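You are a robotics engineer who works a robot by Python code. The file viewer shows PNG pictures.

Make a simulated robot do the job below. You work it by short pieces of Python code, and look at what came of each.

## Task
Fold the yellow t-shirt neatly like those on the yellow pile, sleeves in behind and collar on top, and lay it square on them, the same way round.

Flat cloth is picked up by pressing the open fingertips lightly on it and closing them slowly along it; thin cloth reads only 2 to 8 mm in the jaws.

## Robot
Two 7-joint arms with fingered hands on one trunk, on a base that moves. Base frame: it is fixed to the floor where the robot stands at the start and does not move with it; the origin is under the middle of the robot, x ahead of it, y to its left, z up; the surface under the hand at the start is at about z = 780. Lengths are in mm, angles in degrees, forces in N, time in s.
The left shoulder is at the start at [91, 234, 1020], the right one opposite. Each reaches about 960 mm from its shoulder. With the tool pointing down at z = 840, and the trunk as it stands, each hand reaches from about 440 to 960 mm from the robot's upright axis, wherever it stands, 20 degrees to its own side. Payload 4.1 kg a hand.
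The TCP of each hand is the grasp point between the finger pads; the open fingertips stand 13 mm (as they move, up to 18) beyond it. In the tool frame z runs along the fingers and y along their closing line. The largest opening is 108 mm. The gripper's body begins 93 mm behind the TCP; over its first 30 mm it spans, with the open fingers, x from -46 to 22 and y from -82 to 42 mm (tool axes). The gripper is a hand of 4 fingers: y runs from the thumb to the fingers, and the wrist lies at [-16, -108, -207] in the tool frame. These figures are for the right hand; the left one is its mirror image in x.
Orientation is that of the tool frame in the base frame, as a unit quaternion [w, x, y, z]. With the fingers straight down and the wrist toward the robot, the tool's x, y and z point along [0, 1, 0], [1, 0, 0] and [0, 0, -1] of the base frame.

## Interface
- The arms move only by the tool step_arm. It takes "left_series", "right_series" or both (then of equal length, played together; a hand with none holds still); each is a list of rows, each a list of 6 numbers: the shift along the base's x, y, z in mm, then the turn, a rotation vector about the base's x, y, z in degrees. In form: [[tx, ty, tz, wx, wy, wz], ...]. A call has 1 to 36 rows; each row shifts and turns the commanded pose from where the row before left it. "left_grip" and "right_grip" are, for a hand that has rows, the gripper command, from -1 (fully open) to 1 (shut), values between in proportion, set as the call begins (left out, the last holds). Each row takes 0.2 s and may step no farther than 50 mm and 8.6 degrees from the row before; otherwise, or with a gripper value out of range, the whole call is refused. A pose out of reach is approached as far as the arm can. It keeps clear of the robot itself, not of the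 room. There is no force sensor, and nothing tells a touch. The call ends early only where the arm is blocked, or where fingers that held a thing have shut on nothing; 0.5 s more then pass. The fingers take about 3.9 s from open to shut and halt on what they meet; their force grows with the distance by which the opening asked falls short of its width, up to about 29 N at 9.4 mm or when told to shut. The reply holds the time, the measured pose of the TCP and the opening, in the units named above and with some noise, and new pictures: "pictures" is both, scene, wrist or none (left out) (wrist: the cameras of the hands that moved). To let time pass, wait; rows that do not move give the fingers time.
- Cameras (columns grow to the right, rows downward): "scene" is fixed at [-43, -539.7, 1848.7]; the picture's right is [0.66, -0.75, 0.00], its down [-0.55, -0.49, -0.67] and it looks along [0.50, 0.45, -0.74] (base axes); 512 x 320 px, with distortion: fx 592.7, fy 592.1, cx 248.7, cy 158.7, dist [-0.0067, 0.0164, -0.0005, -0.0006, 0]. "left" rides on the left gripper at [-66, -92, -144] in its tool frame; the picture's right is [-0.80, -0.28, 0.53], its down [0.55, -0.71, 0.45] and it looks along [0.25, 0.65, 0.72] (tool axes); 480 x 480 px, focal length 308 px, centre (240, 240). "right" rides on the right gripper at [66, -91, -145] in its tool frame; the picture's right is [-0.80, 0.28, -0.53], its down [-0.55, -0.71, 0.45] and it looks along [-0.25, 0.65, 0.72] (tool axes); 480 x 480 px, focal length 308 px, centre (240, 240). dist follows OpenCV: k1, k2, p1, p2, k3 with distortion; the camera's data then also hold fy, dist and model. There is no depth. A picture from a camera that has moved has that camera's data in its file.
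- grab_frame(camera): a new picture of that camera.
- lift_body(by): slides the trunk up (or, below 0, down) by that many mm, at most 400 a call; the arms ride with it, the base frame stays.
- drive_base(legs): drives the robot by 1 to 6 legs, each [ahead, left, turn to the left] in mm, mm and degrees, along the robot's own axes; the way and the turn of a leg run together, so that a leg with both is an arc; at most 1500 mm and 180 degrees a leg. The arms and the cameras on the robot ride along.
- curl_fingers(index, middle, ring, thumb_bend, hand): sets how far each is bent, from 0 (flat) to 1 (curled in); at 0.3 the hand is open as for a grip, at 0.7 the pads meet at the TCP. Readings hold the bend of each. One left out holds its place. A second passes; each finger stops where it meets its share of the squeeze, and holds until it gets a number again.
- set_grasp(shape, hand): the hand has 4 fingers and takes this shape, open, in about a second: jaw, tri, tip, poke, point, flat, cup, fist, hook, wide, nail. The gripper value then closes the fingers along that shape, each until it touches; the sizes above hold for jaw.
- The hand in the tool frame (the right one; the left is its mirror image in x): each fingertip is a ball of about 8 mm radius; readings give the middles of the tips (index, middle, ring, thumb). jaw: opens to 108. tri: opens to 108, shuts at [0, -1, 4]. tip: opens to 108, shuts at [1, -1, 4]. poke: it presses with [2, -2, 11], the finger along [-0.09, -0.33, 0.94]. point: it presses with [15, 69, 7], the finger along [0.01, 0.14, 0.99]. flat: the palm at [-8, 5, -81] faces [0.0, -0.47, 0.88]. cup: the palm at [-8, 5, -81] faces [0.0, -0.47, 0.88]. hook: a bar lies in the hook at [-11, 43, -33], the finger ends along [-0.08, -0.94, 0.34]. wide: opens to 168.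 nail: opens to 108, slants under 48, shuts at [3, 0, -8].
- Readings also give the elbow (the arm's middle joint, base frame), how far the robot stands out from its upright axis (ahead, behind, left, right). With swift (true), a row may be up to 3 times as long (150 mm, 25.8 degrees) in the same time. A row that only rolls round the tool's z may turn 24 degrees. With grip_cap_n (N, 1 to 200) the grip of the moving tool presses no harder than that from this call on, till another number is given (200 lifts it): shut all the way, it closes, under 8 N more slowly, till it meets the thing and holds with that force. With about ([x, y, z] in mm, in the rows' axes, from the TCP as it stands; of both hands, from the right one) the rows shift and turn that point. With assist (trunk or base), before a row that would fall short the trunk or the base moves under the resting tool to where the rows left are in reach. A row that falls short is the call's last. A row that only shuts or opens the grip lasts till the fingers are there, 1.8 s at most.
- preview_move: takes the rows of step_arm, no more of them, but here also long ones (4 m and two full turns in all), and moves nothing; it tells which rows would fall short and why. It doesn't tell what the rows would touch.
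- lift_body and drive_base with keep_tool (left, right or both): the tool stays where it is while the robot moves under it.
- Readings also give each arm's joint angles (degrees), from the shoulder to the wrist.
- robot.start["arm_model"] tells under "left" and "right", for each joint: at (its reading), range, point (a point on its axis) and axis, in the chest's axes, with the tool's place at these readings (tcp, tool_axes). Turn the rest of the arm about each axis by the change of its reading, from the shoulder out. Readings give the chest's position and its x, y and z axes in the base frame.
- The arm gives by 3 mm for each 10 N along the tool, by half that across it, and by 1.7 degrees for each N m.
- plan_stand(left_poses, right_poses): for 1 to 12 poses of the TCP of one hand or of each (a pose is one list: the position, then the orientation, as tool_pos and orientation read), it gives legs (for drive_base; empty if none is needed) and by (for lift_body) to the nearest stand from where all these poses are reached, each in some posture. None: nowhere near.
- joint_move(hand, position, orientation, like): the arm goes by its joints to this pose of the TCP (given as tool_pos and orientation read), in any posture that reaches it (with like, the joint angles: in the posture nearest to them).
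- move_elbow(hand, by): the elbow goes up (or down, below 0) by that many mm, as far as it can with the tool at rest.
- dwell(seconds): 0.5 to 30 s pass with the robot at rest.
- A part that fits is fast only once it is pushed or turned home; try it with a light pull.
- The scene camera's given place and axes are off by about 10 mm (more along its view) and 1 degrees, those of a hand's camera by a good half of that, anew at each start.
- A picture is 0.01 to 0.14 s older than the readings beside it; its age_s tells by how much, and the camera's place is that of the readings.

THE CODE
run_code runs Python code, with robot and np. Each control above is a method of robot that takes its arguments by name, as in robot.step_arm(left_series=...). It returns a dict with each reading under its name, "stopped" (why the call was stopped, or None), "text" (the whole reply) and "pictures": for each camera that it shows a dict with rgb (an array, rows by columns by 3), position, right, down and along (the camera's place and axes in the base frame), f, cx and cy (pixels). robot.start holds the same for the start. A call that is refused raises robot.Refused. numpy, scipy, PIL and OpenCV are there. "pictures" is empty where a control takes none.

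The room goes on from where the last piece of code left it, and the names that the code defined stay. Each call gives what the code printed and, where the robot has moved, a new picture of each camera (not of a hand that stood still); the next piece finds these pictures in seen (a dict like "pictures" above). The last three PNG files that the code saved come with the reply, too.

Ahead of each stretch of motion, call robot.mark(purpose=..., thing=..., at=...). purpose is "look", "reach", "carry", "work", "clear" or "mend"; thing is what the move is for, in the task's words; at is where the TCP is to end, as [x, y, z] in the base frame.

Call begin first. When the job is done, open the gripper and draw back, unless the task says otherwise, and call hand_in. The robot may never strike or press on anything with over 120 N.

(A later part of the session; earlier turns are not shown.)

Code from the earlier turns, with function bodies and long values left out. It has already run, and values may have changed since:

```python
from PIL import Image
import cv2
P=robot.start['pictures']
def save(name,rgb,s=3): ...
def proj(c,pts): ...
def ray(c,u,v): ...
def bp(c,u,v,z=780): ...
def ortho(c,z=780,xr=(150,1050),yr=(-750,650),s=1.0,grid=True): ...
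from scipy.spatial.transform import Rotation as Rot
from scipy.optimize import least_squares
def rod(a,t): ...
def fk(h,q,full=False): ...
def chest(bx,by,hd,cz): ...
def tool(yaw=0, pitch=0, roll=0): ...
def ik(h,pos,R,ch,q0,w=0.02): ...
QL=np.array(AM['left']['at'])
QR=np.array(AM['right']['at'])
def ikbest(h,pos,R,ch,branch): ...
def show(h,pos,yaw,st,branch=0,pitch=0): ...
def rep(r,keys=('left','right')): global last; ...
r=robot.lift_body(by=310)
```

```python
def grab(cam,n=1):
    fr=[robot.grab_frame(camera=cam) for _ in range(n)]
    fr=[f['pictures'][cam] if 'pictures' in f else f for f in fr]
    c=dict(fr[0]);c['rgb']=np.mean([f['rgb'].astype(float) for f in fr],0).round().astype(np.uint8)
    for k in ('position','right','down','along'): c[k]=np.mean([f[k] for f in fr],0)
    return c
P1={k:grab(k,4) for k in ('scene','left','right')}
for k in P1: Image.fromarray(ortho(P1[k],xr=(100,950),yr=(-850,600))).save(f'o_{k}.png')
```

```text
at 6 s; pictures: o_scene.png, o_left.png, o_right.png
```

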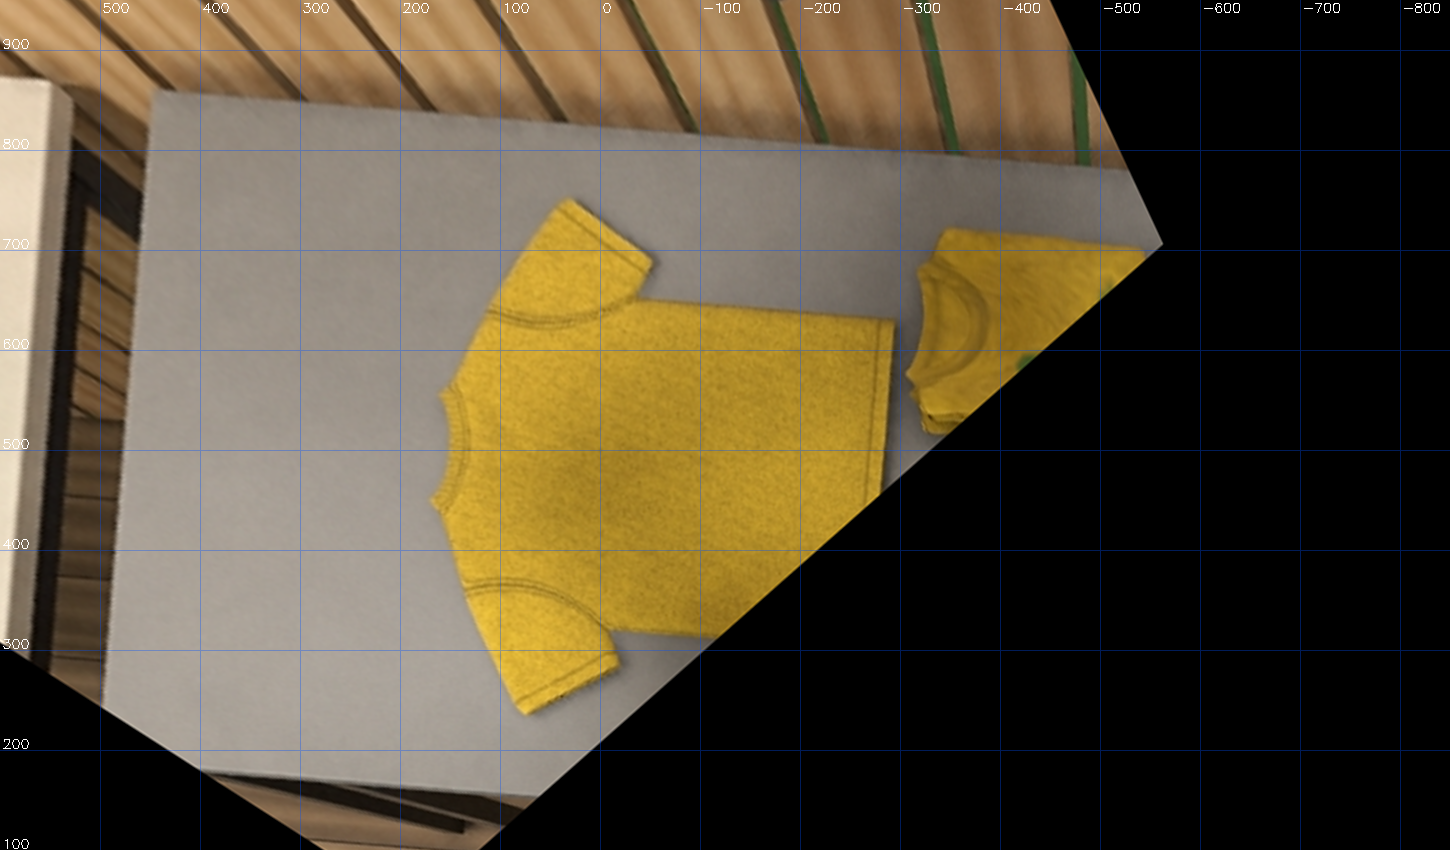

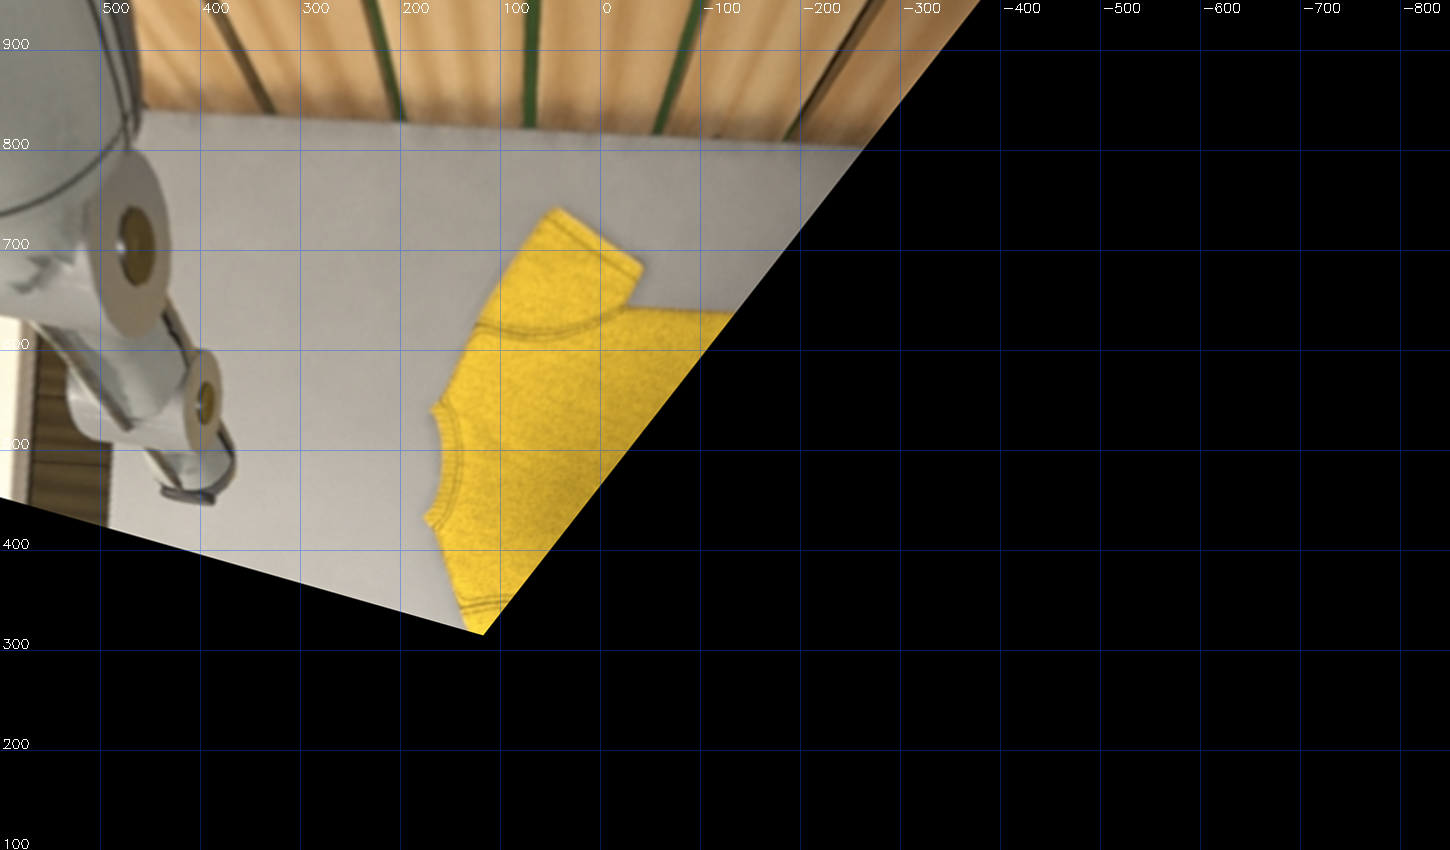

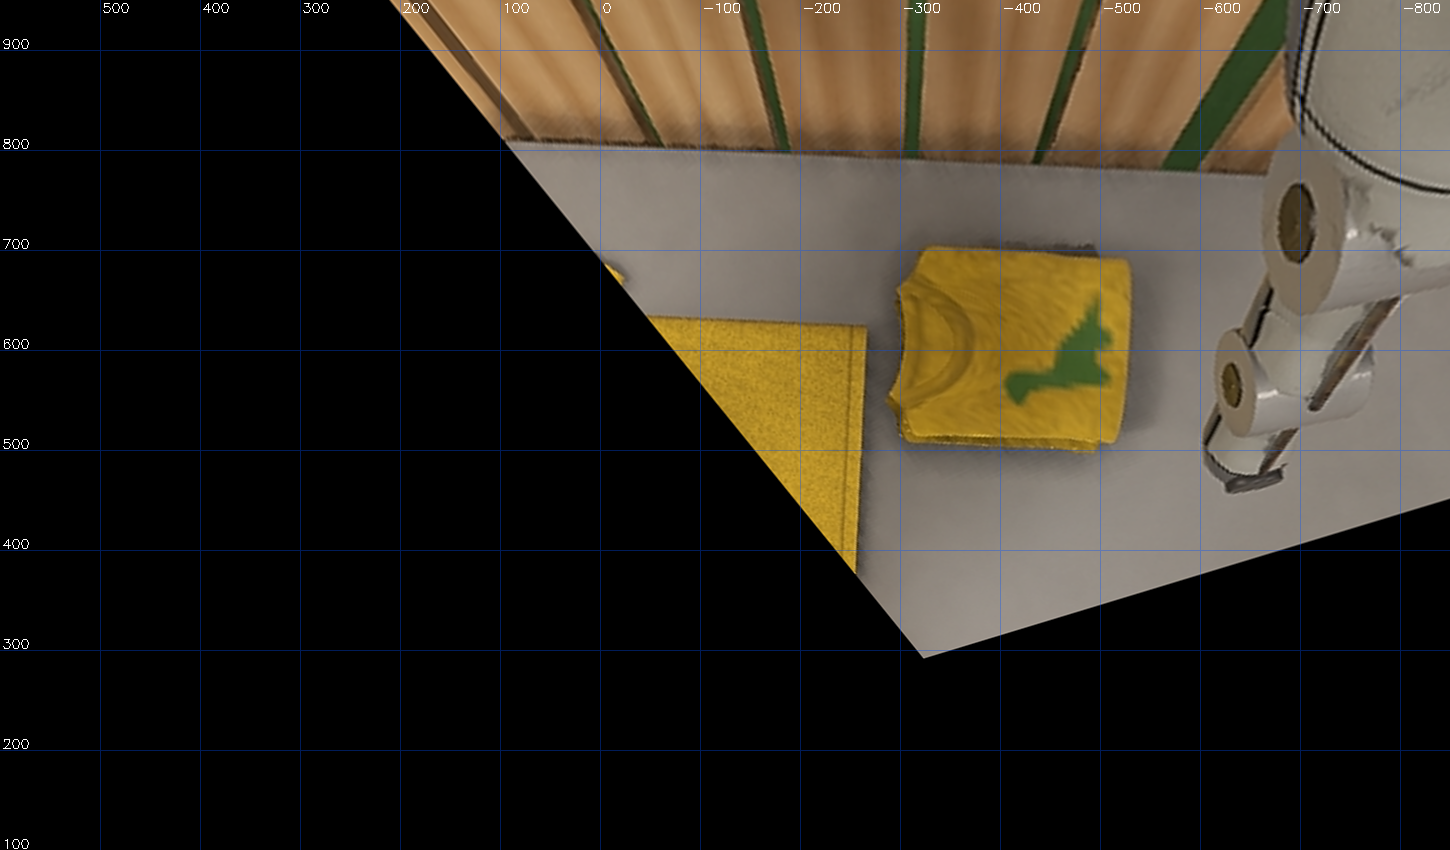

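```python
def quat(R):
    x,y,z,w=Rot.from_matrix(R).as_quat();return [float(w),float(x),float(y),float(z)]
def Rof(q): return Rot.from_quat([q[1],q[2],q[3],q[0]]).as_matrix()
st=(-161.4,-104.1,0.3,1314.7)
b=ikbest('right',[335,-235,950],tool(-3),chest(*st),1);print(b)
b2=ikbest('left',[270,70,900],tool(-3),chest(*st),0);print(b2)
robot.mark(purpose='reach',thing='near hem corner of the yellow t-shirt',at=[335,-235,950])
r=robot.joint_move(hand='right',position=[335,-235,950],orientation=quat(tool(-3)),like=[float(v) for v in b[1]]);rep(r);print(r['text'][:300])
```

```text
(np.float64(8.73152530210974), array([ 39.52309207,  47.42046324, -72.77109258, 135.15926509,
        13.30793987, -94.77509868,  91.48587477]), np.float64(0.01092096065865935), array([105.52309207,  70.42046324,  74.22890742,   8.84073491,
       150.69206013,  20.22490132,  80.51412523]))
(np.float64(7.539226837353024), array([  3.72936089,  34.14473195, -47.14768443, 136.35321635,
        -3.92020423, -89.25640408,  53.84043304]), np.float64(0.01075568174827913), array([ 69.72936089,  57.14473195,  99.85231557,   7.64678365,
       160.07979577,  25.74359592, 118.15956696]))
t 11.5 stopped None base [-161.4, -104.1, 0.3] chest [-154.9, -102.7, 1314.5]
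left [462.1, 156.7, 1339.6] [-0.001, 0.705, 0.71, -0.001] w 107.8 q [75.7, 68.3, -38.9, 119.6, 74.3, -97.9, 62.6]
   tips [[-9.2, 61.2, 4.1], [10.5, 61.4, 3.7], [28.3, 61.9, -0.2], [6.7, -61.3, 2.4]] [0.3, 0.3, 0.3, 0.3]
right [334.8, -234.5, 950.4] [0.001, 0.726, 0.688, 0.002] w 107.8 q [37.4, 46.5, -70.4, 135.8, 12.0, -96.2, 89.5]
   tips [[8.7, 60.7, 3.9], [-9.8, 62.2, 4.5], [-27.9, 61.4, 0.5], [-7.1, -61.0, 2.3]] [0.3, 0.3, 0.3, 0.3]
time_s: 11.5
left_tool_pos: [462.1, 156.7, 1339.6]
left_orientation: [-0.001, 0.705, 0.71, -0.001]
left_gripper_width: 107.8
left_shape: jaw
left_bend: [0.3, 0.3, 0.3, 0.3]
left_fingertips: [[-9.2, 61.2, 4.1], [10.5, 61.4, 3.7], [28.3, 61.9, -0.2], [6.7, -61.3, 2.4]]
left_joint angles: [75.7, 68.3,
at 12 s; pictures: scene, right
```

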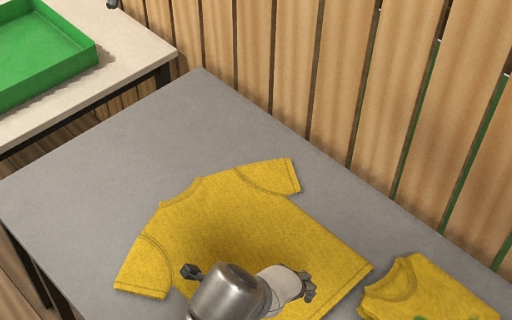

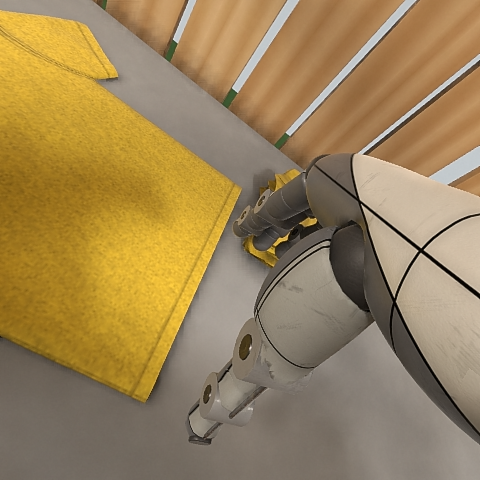

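```python
P2={'right':grab('right',3),'scene':grab('scene',3)}
CMD={h:[np.array(last[h+'_tool_pos'],float),Rof(last[h+'_orientation'])] for h in ('left','right')}
def sync(h): CMD[h]=[np.array(last[h+'_tool_pos'],float),Rof(last[h+'_orientation'])]
def rows_of(h,poses):
    p,R=CMD[h];rows=[]
    for (p2,R2) in poses:
        rows.append([float(v) for v in np.concatenate([np.asarray(p2)-p,np.degrees(Rot.from_matrix(R2@R.T).as_rotvec())])]);p,R=np.asarray(p2,float),R2
    return rows
def ease(n):
    t=np.arange(1,n+1)/n;return 0.5*t+0.5*(t*t*(3-2*t))
def slerp(Ra,Rb,t): return Rot.from_rotvec(t*Rot.from_matrix(Rb@Ra.T).as_rotvec()).as_matrix()@Ra
def line(h,p2,R2,n,start=None):
    p,R=start or CMD[h];p2=np.asarray(p2,float)
    return [(p+(p2-p)*t,slerp(R,R2,t)) for t in ease(n)]
def bez(h,ctrl,R2,n,start=None):
    p,R=start or CMD[h];pts=np.array([p]+[np.asarray(c,float) for c in ctrl])
    def B(t):
        a=pts.copy()
        while len(a)>1:a=a[:-1]*(1-t)+a[1:]*t
        return a[0]
    ts=np.linspace(0,1,200);c=np.array([B(t) for t in ts]);s=np.r_[0,np.cumsum(np.linalg.norm(np.diff(c,axis=0),axis=1))];s/=s[-1]
    return [(B(np.interp(t,s,ts)),slerp(R,R2,t)) for t in ease(n)]
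def prev(L=None,Rr=None):
    kw={}
    if L: kw['left_series']=rows_of('left',L)
    if Rr: kw['right_series']=rows_of('right',Rr)
    for k,v in kw.items():
        a=np.array(v);print(k,len(v),'max step',np.linalg.norm(a[:,:3],axis=1).max().round(1),np.linalg.norm(a[:,3:],axis=1).max().round(1))
    t=robot.preview_move(**kw)['text'];print(t);return t
def go(L=None,Rr=None,lg=None,rg=None,quiet=False,**kw):
    if L: kw['left_series']=rows_of('left',L)
    if Rr: kw['right_series']=rows_of('right',Rr)
    if lg is not None: kw['left_grip']=float(lg)
    if rg is not None: kw['right_grip']=float(rg)
    r=robot.step_arm(**kw)
    if L: CMD['left']=[np.asarray(L[-1][0],float),L[-1][1]]
    if Rr: CMD['right']=[np.asarray(Rr[-1][0],float),Rr[-1][1]]
    global last;last=r
    hs=[h for h,v in (('left',L),('right',Rr)) if v]
    if not quiet: rep(r,hs)
    for h in hs: print('  ',h,'meas-cmd',np.round(np.array(r[h+'_tool_pos'])-CMD[h][0],1),'rot',np.round(np.degrees(Rot.from_matrix(Rof(r[h+'_orientation'])@CMD[h][1].T).as_rotvec()),1),'w',r[h+'_gripper_width'])
    if r['stopped']: print('STOPPED',r['stopped'])
    return r
def gv(w): return 1-2*w/108.
L=bez('left',[[430,120,1000],[280,72,880]],tool(-3),15)
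prev(L)
```

```text
left_series 15 max step 42.8 0.3
every row is in reach
left fingertips at the last pose, as now bent (base frame): [[339.0, 59.0, 877.0], [341.0, 78.0, 877.0], [342.0, 96.0, 881.0], [218.0, 82.0, 879.0]]
at 12 s; pictures: scene
```

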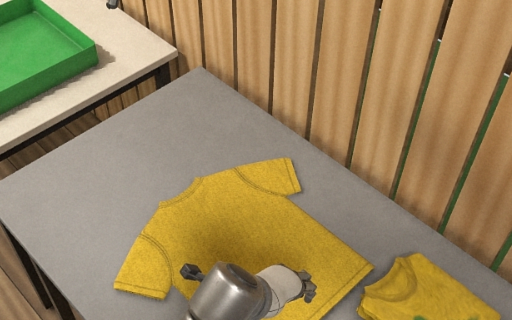

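```python
robot.mark(purpose='reach',thing='near sleeve of the yellow t-shirt',at=[280,72,880])
r=go(L,lg=gv(44))
P3={'left':grab('left',3),'scene':grab('scene',3),'right':grab('right',3)}
Image.fromarray(ortho(P3['left'],xr=(150,800),yr=(-350,250),s=1.6)).save('o_left.png')
Image.fromarray(ortho(P3['right'],xr=(150,800),yr=(-450,150),s=1.6)).save('o_right.png')
```

```text
t 15.6 stopped None base [-161.4, -104.1, 0.3] chest [-155.9, -103.0, 1314.8]
left [279.0, 72.2, 881.5] [0.0, 0.726, 0.688, 0.0] w 44.5 q [23.4, 52.2, -72.3, 134.8, -0.9, -82.0, 82.7]
   tips [[-8.9, 29.3, 3.8], [10.3, 30.2, 4.0], [27.1, 29.9, -1.0], [2.2, -29.5, 3.2]] [0.54, 0.53, 0.53, 0.53]
   left meas-cmd [-1.   0.2  1.5] rot [-0.  -0.  -0.1] w 44.5
at 16 s; pictures: scene, left, o_left.png, o_right.png
```

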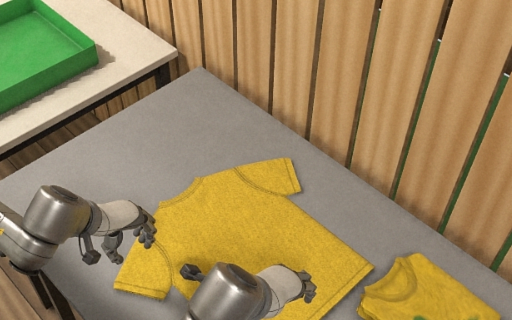

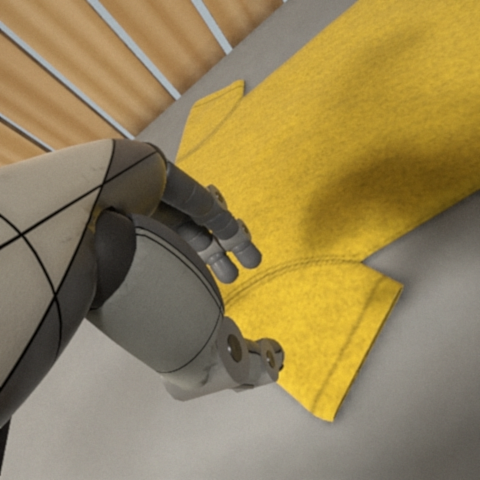

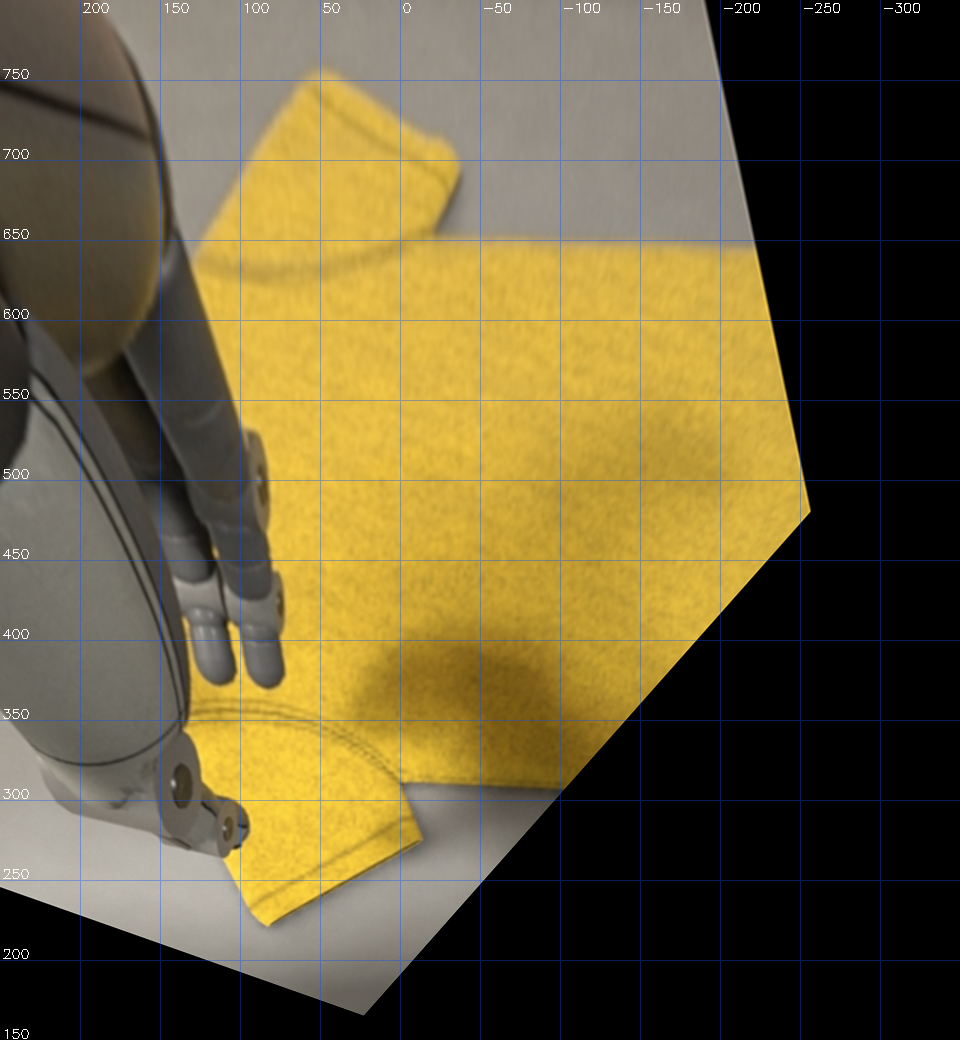

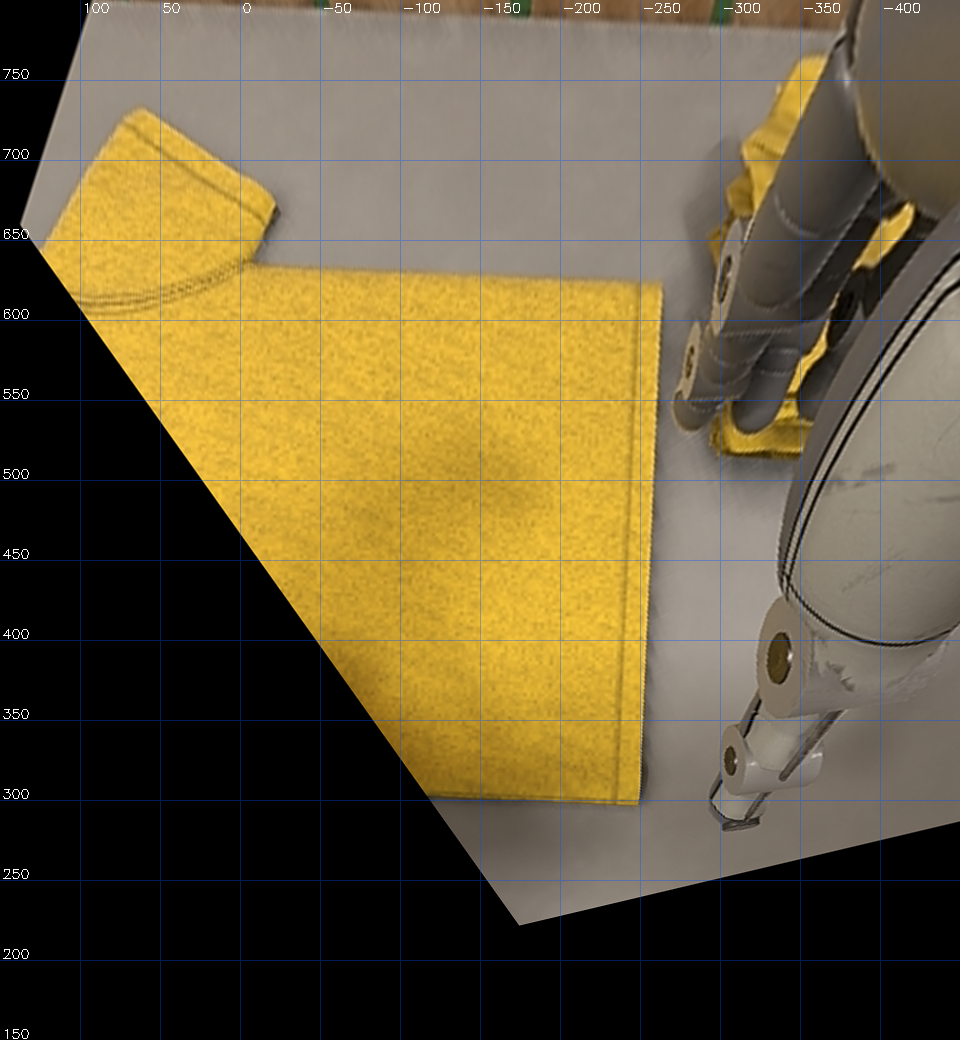

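```python
def tips_world(r,h):
    return np.array(r[h+'_tool_pos'])+np.array(r[h+'_fingertips'])@Rof(r[h+'_orientation']).T
def crop(c,u0,v0,u1,v1,s,pts=None,rad=8):
    im=np.ascontiguousarray(np.array(Image.fromarray(c['rgb'][v0:v1,u0:u1]).resize(((u1-u0)*s,(v1-v0)*s),Image.BICUBIC)))
    if pts is not None:
        for p in pts:
            u,v=proj(c,p);d=(np.array(p)-c['position'])@c['along']
            cv2.circle(im,(int((u-u0+0.5)*s),int((v-v0+0.5)*s)),int(rad*c['f']/d*s),(255,0,0),1)
    return im
R3=last
Image.fromarray(crop(P3['left'],190,220,310,400,6,tips_world(last,'left'))).save('a.png')
Image.fromarray(crop(P3['right'],170,180,320,460,4,tips_world(last,'right'))).save('b.png')
Image.fromarray(crop(P3['scene'],80,190,340,320,6,np.r_[tips_world(last,'left'),tips_world(last,'right')])).save('c.png')
```

```text
at 16 s; pictures: a.png, b.png, c.png
```

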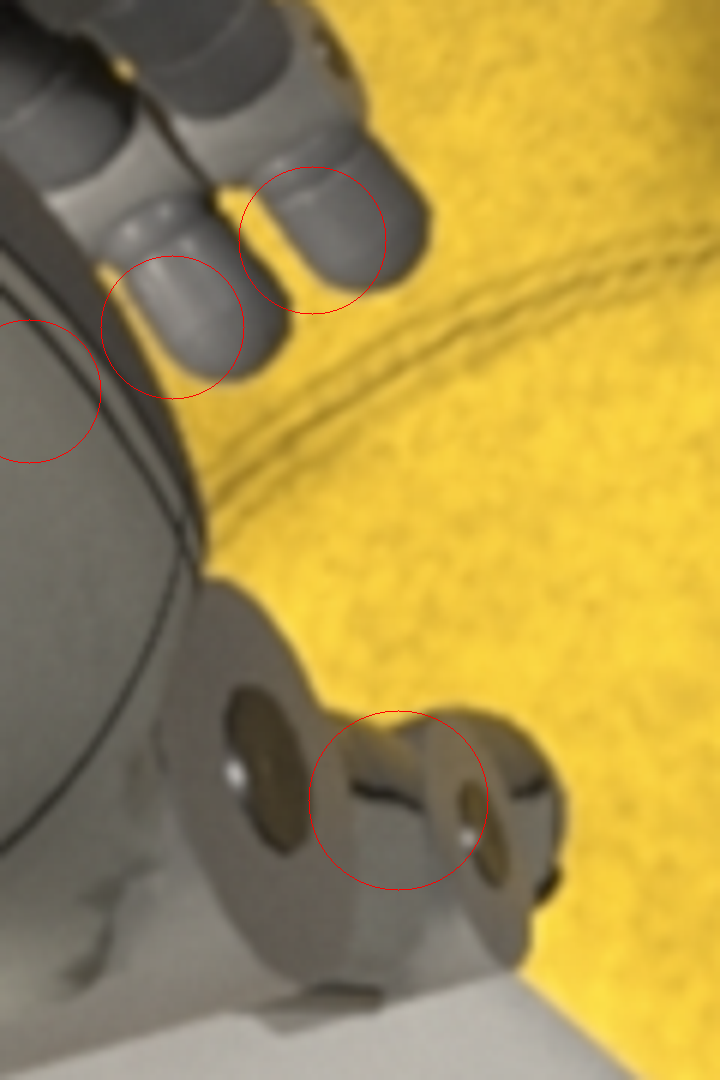

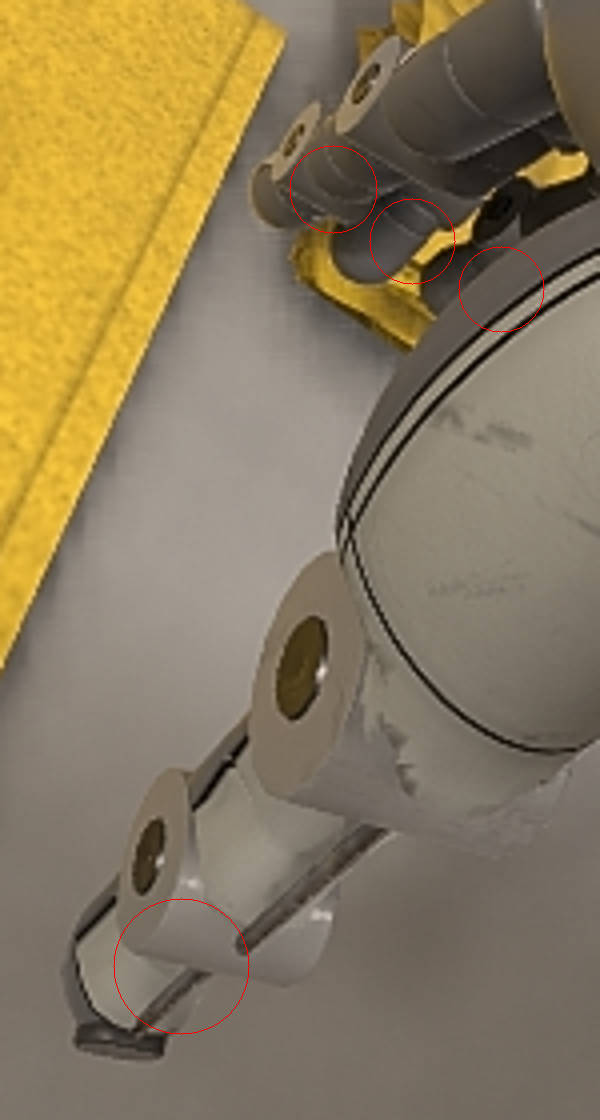

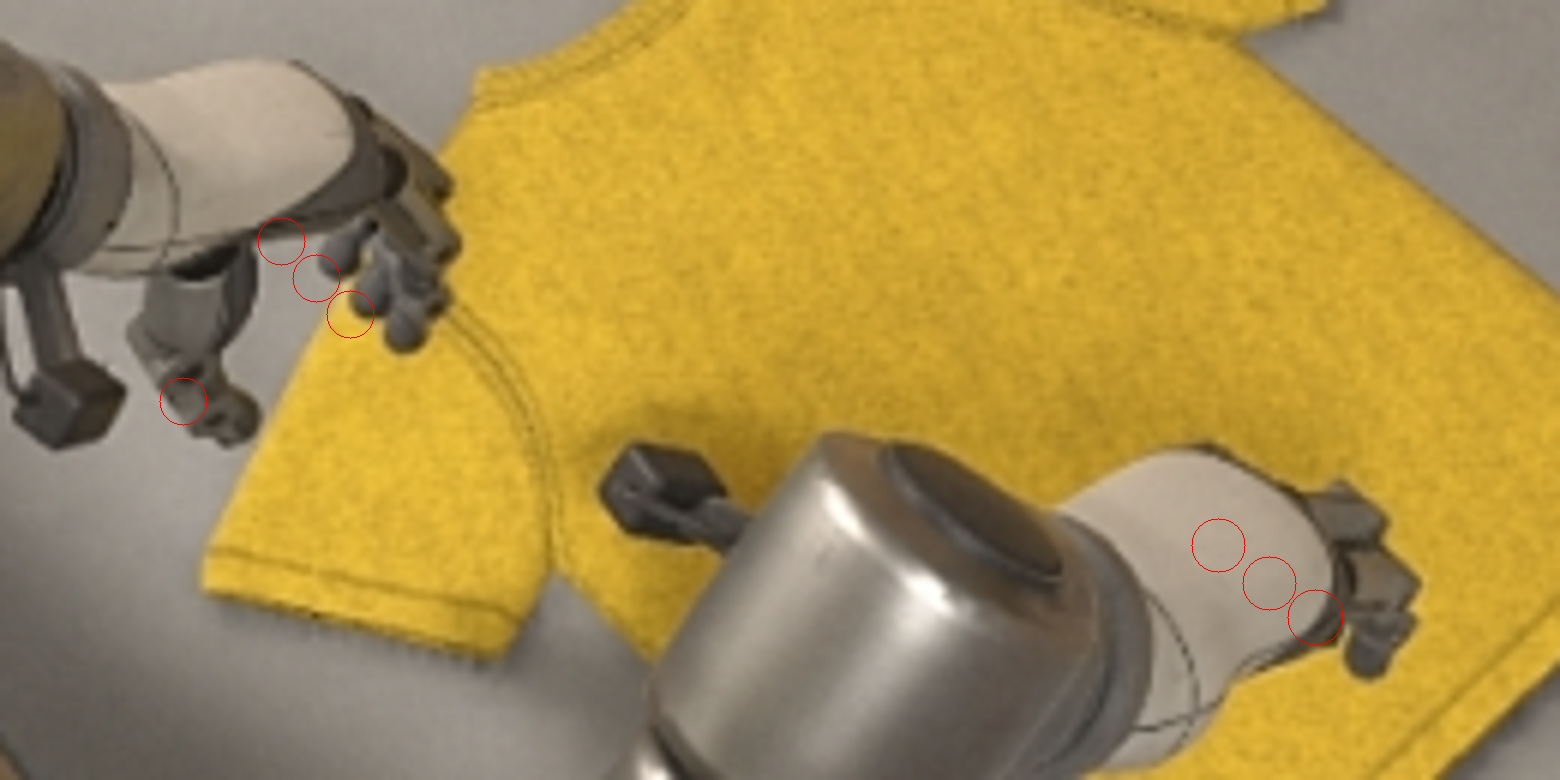

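```python
def px(c,x,y): return proj(c,[x,y,780.])
OBS=[]
def addo(cam,c,d):
    for k,(x,y) in d.items(): OBS.append((cam,c,k,px(c,x,y),0.7))
addo('scene',P1['scene'],dict(A=(752,30),B=(687,-54),C=(651,-37),D=(630,-295),F=(321,-11),G=(283,-20),H=(235,75),I=(556,161),J=(449,170)))
addo('left',P1['left'],dict(A=(743,43),B=(684,-44),C=(644,-27),I=(540,170),J=(432,177)))
addo('right',P1['right'],dict(B=(671,-24),D=(624,-267)))
addo('right',P['right'],dict(D=(627,-269)))
addo('left',P['left'],dict(A=(744,42)))
addo('left',P3['left'],dict(A=(758.7,48.8),B=(693.7,-38),C=(652.5,-21),F=(311,-1),G=(274,-14),H=(220.6,83)))
addo('right',P3['right'],dict(A=(733,62),B=(669,-24),C=(635.6,-5.6),D=(623,-264),E=(297.5,-249)))
TL=tips_world(R3,'left');TR=tips_world(R3,'right')
KN=[('left',P3['left'],TL[0],(250.8,257.5),2),('left',P3['left'],TL[1],(227.2,272.3),2),('left',P3['left'],TL[3],(268.7,351),5),
    ('right',P3['right'],TR[0],(241.5,227.5),2),('right',P3['right'],TR[1],(262.3,240.8),2),('right',P3['right'],TR[2],(284.3,250.8),3),('right',P3['right'],TR[3],(201.5,424),4),
    ('scene',P3['scene'],TL[0],(147,244.5),1),('scene',P3['scene'],TL[1],(141.3,238.5),1),('scene',P3['scene'],TL[2],(136.2,232.2),1),('scene',P3['scene'],TL[3],(119,258.2),1.5),('scene',P3['scene'],TR[2],(307.2,298.7),1)]
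def corr(c,d):
    B=np.array([c['right'],c['down'],c['along']]).T
    B2=B@Rot.from_rotvec(np.radians(d[3:])).as_matrix()
    o=dict(c);o['position']=c['position']+B@d[:3];o['right'],o['down'],o['along']=B2.T
    return o
names=sorted({o[2] for o in OBS});cams=['scene','left','right']
def solve(zprior=(780,10)):
    names=sorted({o[2] for o in OBS})
    def unpack(x): return {c:x[6*i:6*i+6] for i,c in enumerate(cams)},x[18],{n:x[19+3*i:22+3*i] for i,n in enumerate(names)}
    def f(x):
        D,zt,pt=unpack(x);res=[]
        for cam,c,k,uv,s in OBS: res+=list((proj(corr(c,D[cam]),pt[k])-uv)/s)
        for cam,c,p,uv,s in KN: res+=list((proj(corr(c,D[cam]),p)-uv)/s)
        for n in names: res.append((pt[n][2]-zt-3)/(1.5 if len(n)==1 else 50))
        res+=list(D['scene']/[8,8,15,0.8,0.8,0.8])
        for h in ('left','right'): res+=list(D[h]/[4,4,6,0.5,0.5,0.5])
        res.append((zt-zprior[0])/zprior[1])
        return np.array(res)
    x0=np.r_[np.zeros(18),780,np.concatenate([bp([o for o in OBS if o[2]==n][0][1],*[o for o in OBS if o[2]==n][0][3]) for n in names])]
    s=least_squares(f,x0);D,zt,pt=unpack(s.x)
    cov=np.linalg.inv(s.jac.T@s.jac);sd=np.sqrt(np.diag(cov))
    print('rms',np.sqrt(np.mean(s.fun**2)).round(2),'zt',zt.round(1),'+-',sd[18].round(1))
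    for c in cams: print(c,D[c].round(2))
    for i,n in enumerate(names): print(n,pt[n].round(1),sd[19+3*i:22+3*i].round(1))
    return D,zt,pt,s
D,zt,PT,s=solve()
print(s.fun.round(1))
```

```text
rms 0.51 zt 780.5 +- 1.7
scene [-2.64 -7.39 -1.    0.09 -0.87 -0.97]
left [-4.22  1.42  7.18 -0.15 -0.32  0.46]
right [ 5.63 -1.25 -1.84 -0.08  0.49  0.59]
A [743.1  55.  784.7] [1.7 1.4 1.8]
B [682.4 -29.7 782.8] [2.1 1.4 1.8]
C [644.4 -12.6 783.6] [2.1 1.4 1.9]
D [ 630.7 -273.5  783.1] [1.8 1.2 1.9]
E [ 299.8 -253.5  783.5] [1.5 1.3 2.3]
F [312.9   7.  782.6] [1.5 1.  2.1]
G [276.1  -5.3 783.7] [1.4 1.  2.1]
H [224.8  89.2 783.5] [1.3 1.2 2.3]
I [543.2 181.9 783.9] [2.  1.8 2.2]
J [436.  188.9 783.8] [1.8 1.7 2.2]
[-0.   0.3  0.4 -0.1 -0.5 -0.2  0.9 -0.1 -1.  -0.5  0.6 -0.5  0.  -0.
 -0.3  0.7 -0.4  0.5  0.1 -0.7  0.5  1.1 -0.3  0.3 -0.3 -0.4 -0.2 -0.4
  0.3 -0.1 -0.2  0.6 -0.6 -0.  -0.1 -0.2  0.1  0.7  0.7  0.3 -0.6 -0.4
  0.2 -0.4  0.1  0.3  0.   0.  -0.3  0.2  0.4 -1.3  0.3  0.8  0.3 -0.4
  0.   0.  -0.2 -0.2 -0.5  0.  -0.2  0.6  0.3  0.3 -0.1  0.1 -0.   0.6
  0.2 -0.6  0.1 -0.   0.3 -0.1 -0.2 -0.1  0.2  0.2 -0.1 -0.   0.8 -0.5
  0.  -0.3  0.  -0.6  0.1 -0.   0.3  0.2 -0.3 -0.9 -0.1  0.1 -1.1 -1.2
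 -1.1  0.4  1.2 -0.3 -0.6  0.9  1.4 -0.3 -0.3 -0.2  1.   1.2  0.1]
at 16 s; pictures: none, as the robot has not moved
```

```python
def C(cam,c): return corr(c,D[cam])
def look(cam,n=3): return C(cam,grab(cam,n))
ims=[ortho(C(k,c),z=812,xr=(460,740),yr=(-570,-260),s=2) for k,c in (('scene',P1['scene']),('right',P1['right']),('right',P['right']))]
Image.fromarray(np.hstack(ims)).save('a.png')
Image.fromarray(crop(P1['right'],60,270,210,410,7)).save('b.png')
Image.fromarray(crop(P1['scene'],340,235,512,320,8)).save('c.png')
```

```text
at 16 s; pictures: a.png, b.png, c.png
```

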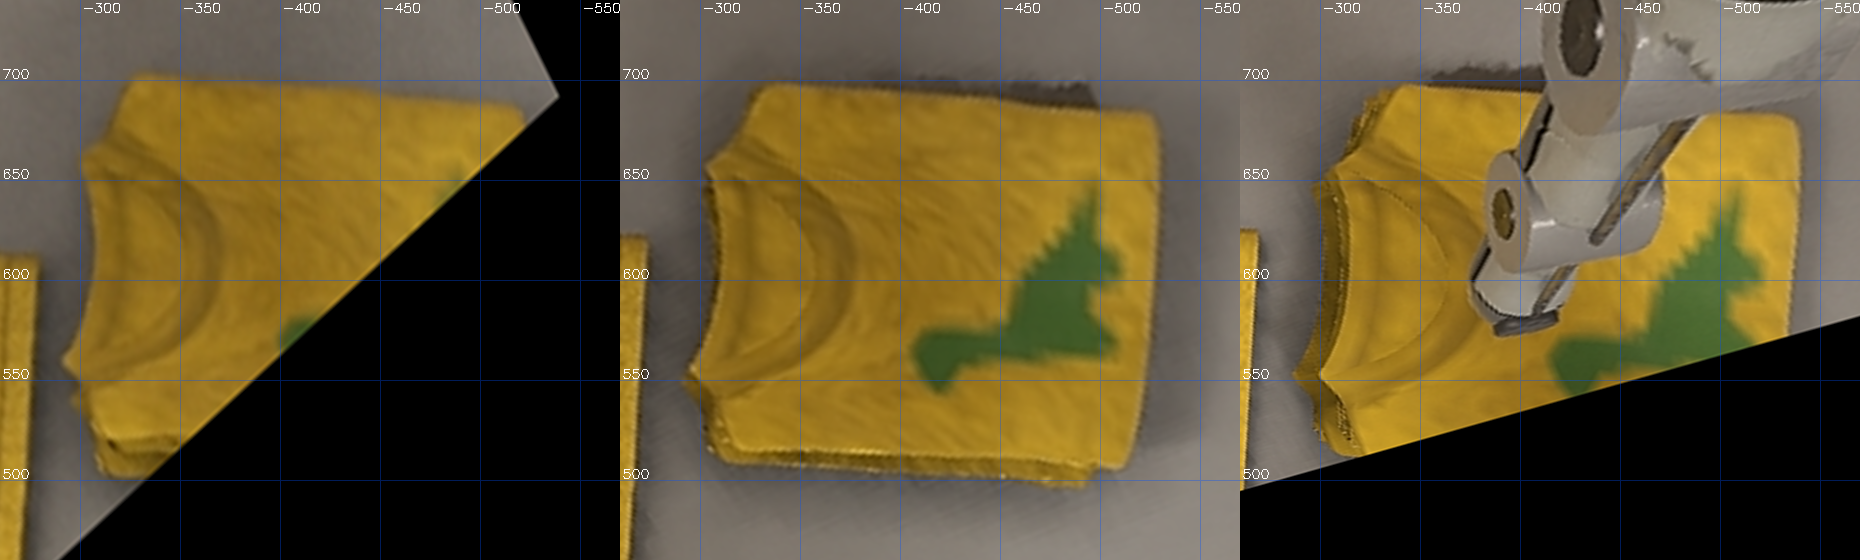

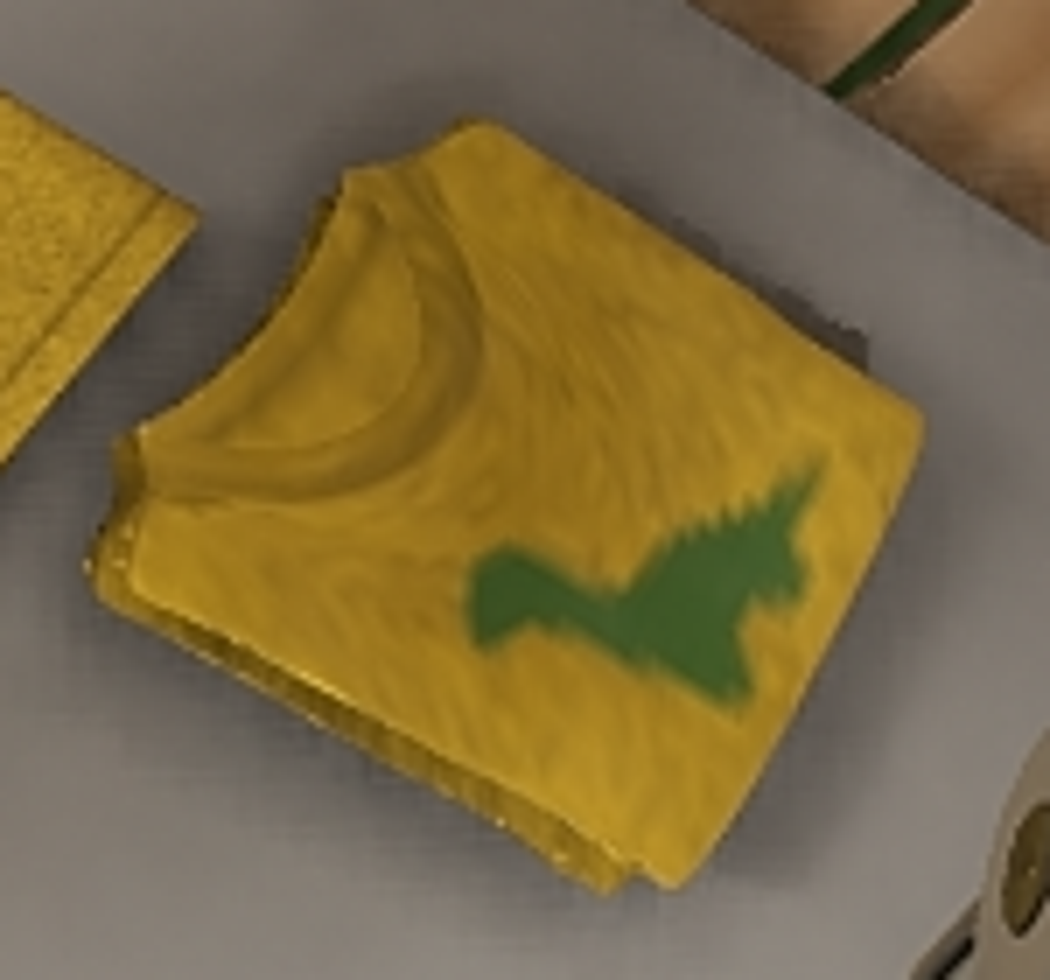

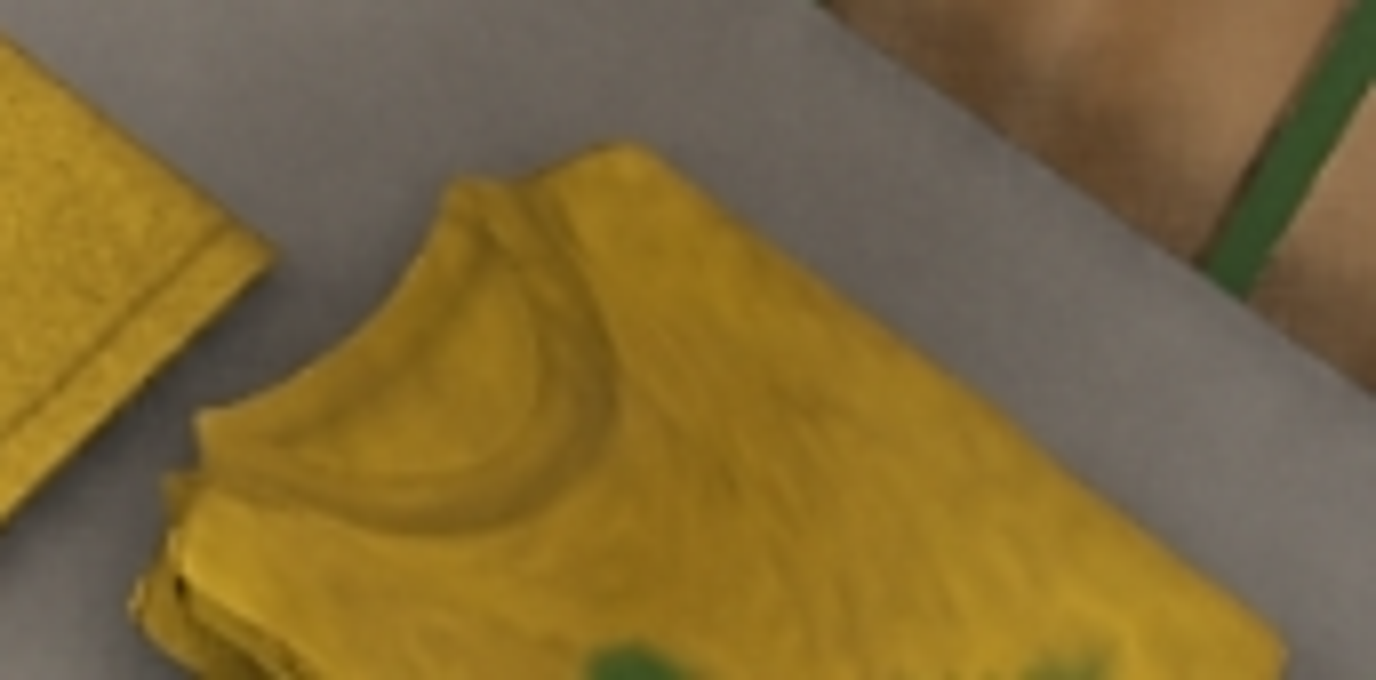

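```python
def tri(obs):
    A=np.zeros((3,3));b=np.zeros(3)
    for c,uv in obs:
        d=ray(c,*uv);M=np.eye(3)-np.outer(d,d);A+=M;b+=M@c['position']
    p=np.linalg.solve(A,b);return p,[np.round(proj(c,p)-uv,1) for c,uv in obs]
cs=[C('scene',P1['scene']),C('right',P1['right']),C('right',P['right'])]
def o2uv(i,col,row): return proj(cs[i],[740-row/2,-260-(col-620*i)/2,812.])
for nm,pp in dict(collar_near=[(62,360),(692,371),(1320,373)],collar_far=[(82,160),(706,168),(1334,173)],head=[(279,340),(912,354),(1548,358)]).items():
    print(nm,tri([(cs[i],o2uv(i,*pp[i])) for i in range(3)]))
ims=[ortho(c,z=828,xr=(460,740),yr=(-570,-260),s=2) for c in cs]
Image.fromarray(np.hstack(ims)).save('a.png')
```

```text
collar_near (array([ 550.94375109, -295.65887786,  828.39844653]), [array([0.5, 0.1]), array([ 0.1, -0.4]), array([-0.9,  0.9])])
collar_far (array([ 649.80392929, -303.53240315,  826.42812475]), [array([-0.4, -0. ]), array([0.1, 0.3]), array([ 0.4, -0.6])])
head (array([ 557.69892187, -402.76432294,  833.7172394 ]), [array([ 0.3, -0. ]), array([ 0.1, -0.3]), array([-0.7,  0.8])])
at 16 s; pictures: a.png
```

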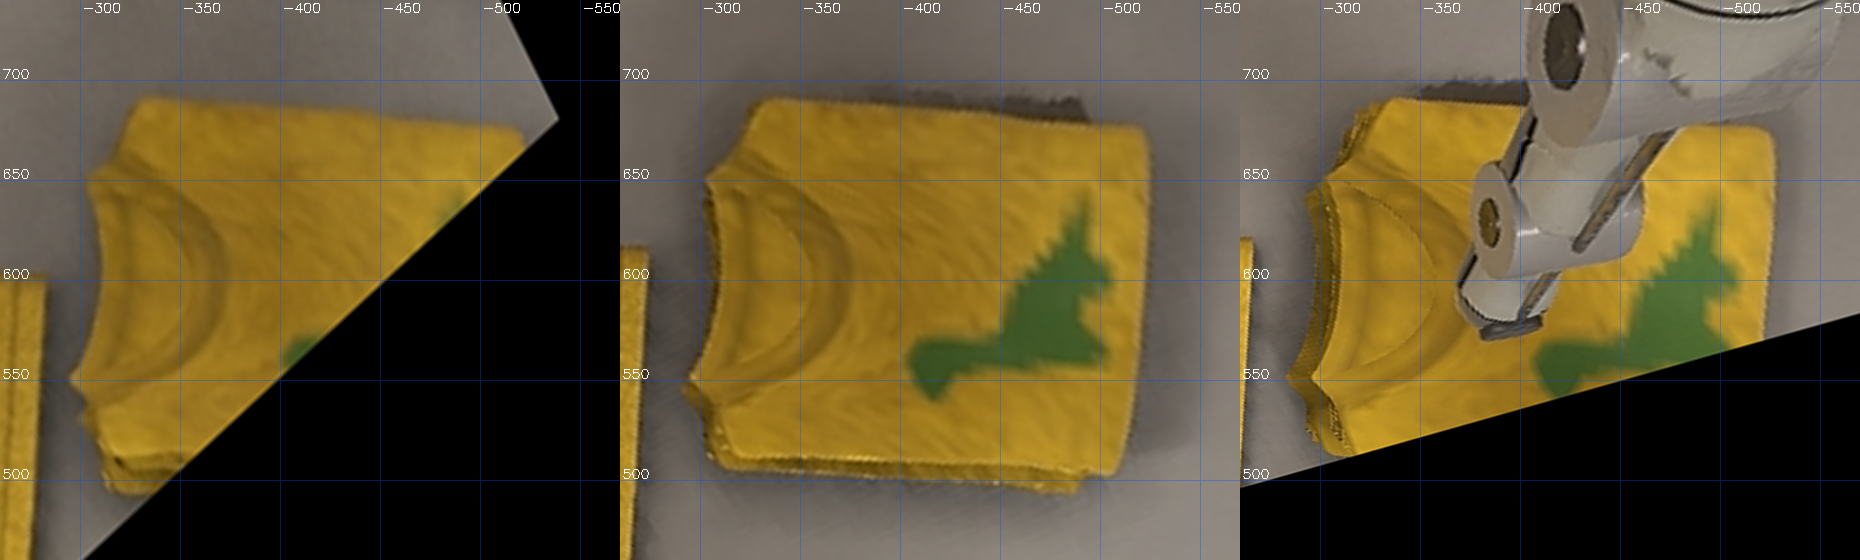

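```python
O=np.array([478.7,-2.8]);ANG=-3.3
U=np.array([np.sin(np.radians(-ANG)),np.cos(np.radians(ANG))]);V=np.array([U[1],-U[0]])
def S(v,u,z): return np.r_[O+v*V+u*U,z]
def toS(p): d=np.array(p[:2])-O;return np.round([d@V,d@U],1)
for k,p in PT.items(): print(k,toS(p))
RS=tool(ANG)
L=line('left',S(-219.5,72,799),RS,7);Rr=line('right',S(-133.7,-243,799),RS,7)
robot.mark(purpose='reach',thing='near sleeve and near hem corner of the yellow t-shirt',at=[float(a) for a in S(-219.5,72,793)])
r=go(L,Rr,rg=gv(36))
```

```text
A [260.7  72.9]
B [204.9 -15.1]
C [166.   -0.2]
D [ 167.3 -261.5]
E [-164.2 -260.6]
F [-166.1    0.2]
G [-202.1  -14.1]
H [-258.7   77.2]
I [ 53.7 188.1]
J [-53.6 188.9]
t 17.5 stopped None base [-161.4, -104.1, 0.3] chest [-156.4, -102.8, 1314.7]
left [262.1, 81.7, 800.5] [0.0, 0.727, 0.687, 0.0] w 44.5 q [17.0, 50.5, -75.1, 123.7, -9.8, -71.3, 85.1]
   tips [[-8.9, 29.3, 3.8], [10.3, 30.2, 4.0], [27.1, 29.9, -1.0], [2.2, -29.5, 3.2]] [0.54, 0.53, 0.53, 0.53]
right [330.8, -238.7, 798.6] [0.0, 0.726, 0.688, -0.002] w 35.4 q [27.8, 42.0, -77.3, 115.3, -2.1, -77.8, 91.4]
   tips [[9.0, 24.1, 4.6], [-9.6, 24.8, 4.7], [-27.4, 25.2, 0.9], [-1.4, -22.4, 1.9]] [0.58, 0.57, 0.57, 0.57]
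   left meas-cmd [-1.6 -0.   1.5] rot [-0.  -0.   0.1] w 44.5
   right meas-cmd [-0.4 -1.  -0.4] rot [-0.2  0.2  0.2] w 35.4
at 17 s; pictures: scene, right, left
```

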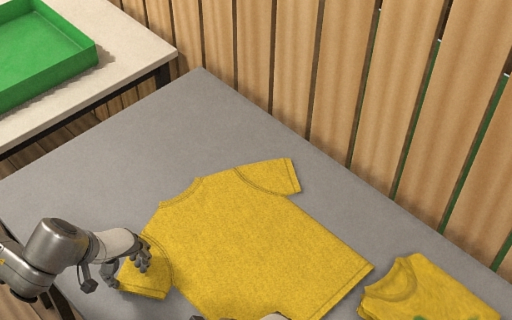

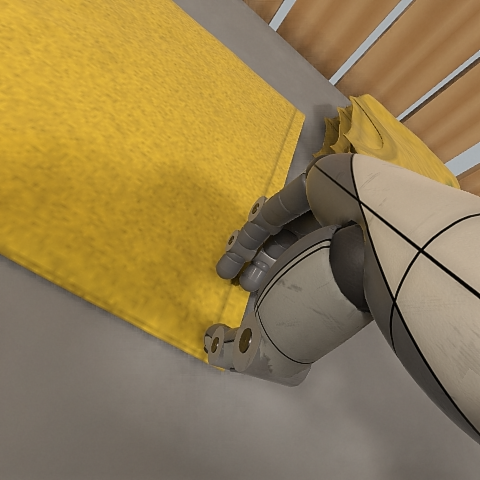

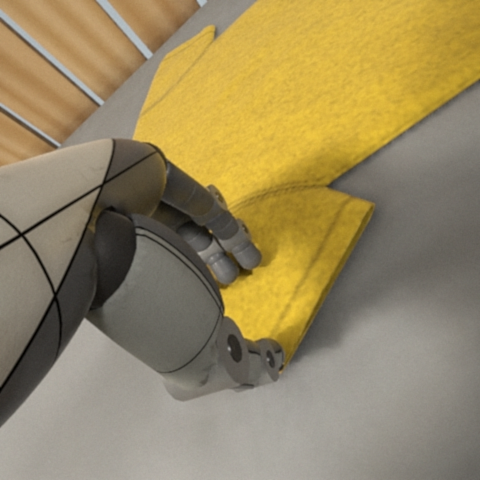

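```python
cl=look('left');cr=look('right')
Image.fromarray(np.hstack([crop(cl,170,170,400,400,4,tips_world(last,'left')),crop(cr,110,170,340,400,4,tips_world(last,'right'))])).save('a.png')
Image.fromarray(np.hstack([ortho(cl,z=784,xr=(190,400),yr=(-60,150),s=4),ortho(cr,z=784,xr=(250,460),yr=(-320,-110),s=4)])).save('b.png')
print(tips_world(last,'left').round(1),tips_world(last,'right').round(1))
```

```text
[[290.9  71.2 796.7]
 [292.8  90.3 796.5]
 [293.5 107.1 801.5]
 [232.8  85.6 797.3]] [[ 355.3 -231.   793.9]
 [ 355.  -249.6  793.9]
 [ 354.5 -267.4  797.7]
 [ 308.4 -238.9  796.8]]
at 17 s; pictures: a.png, b.png
```

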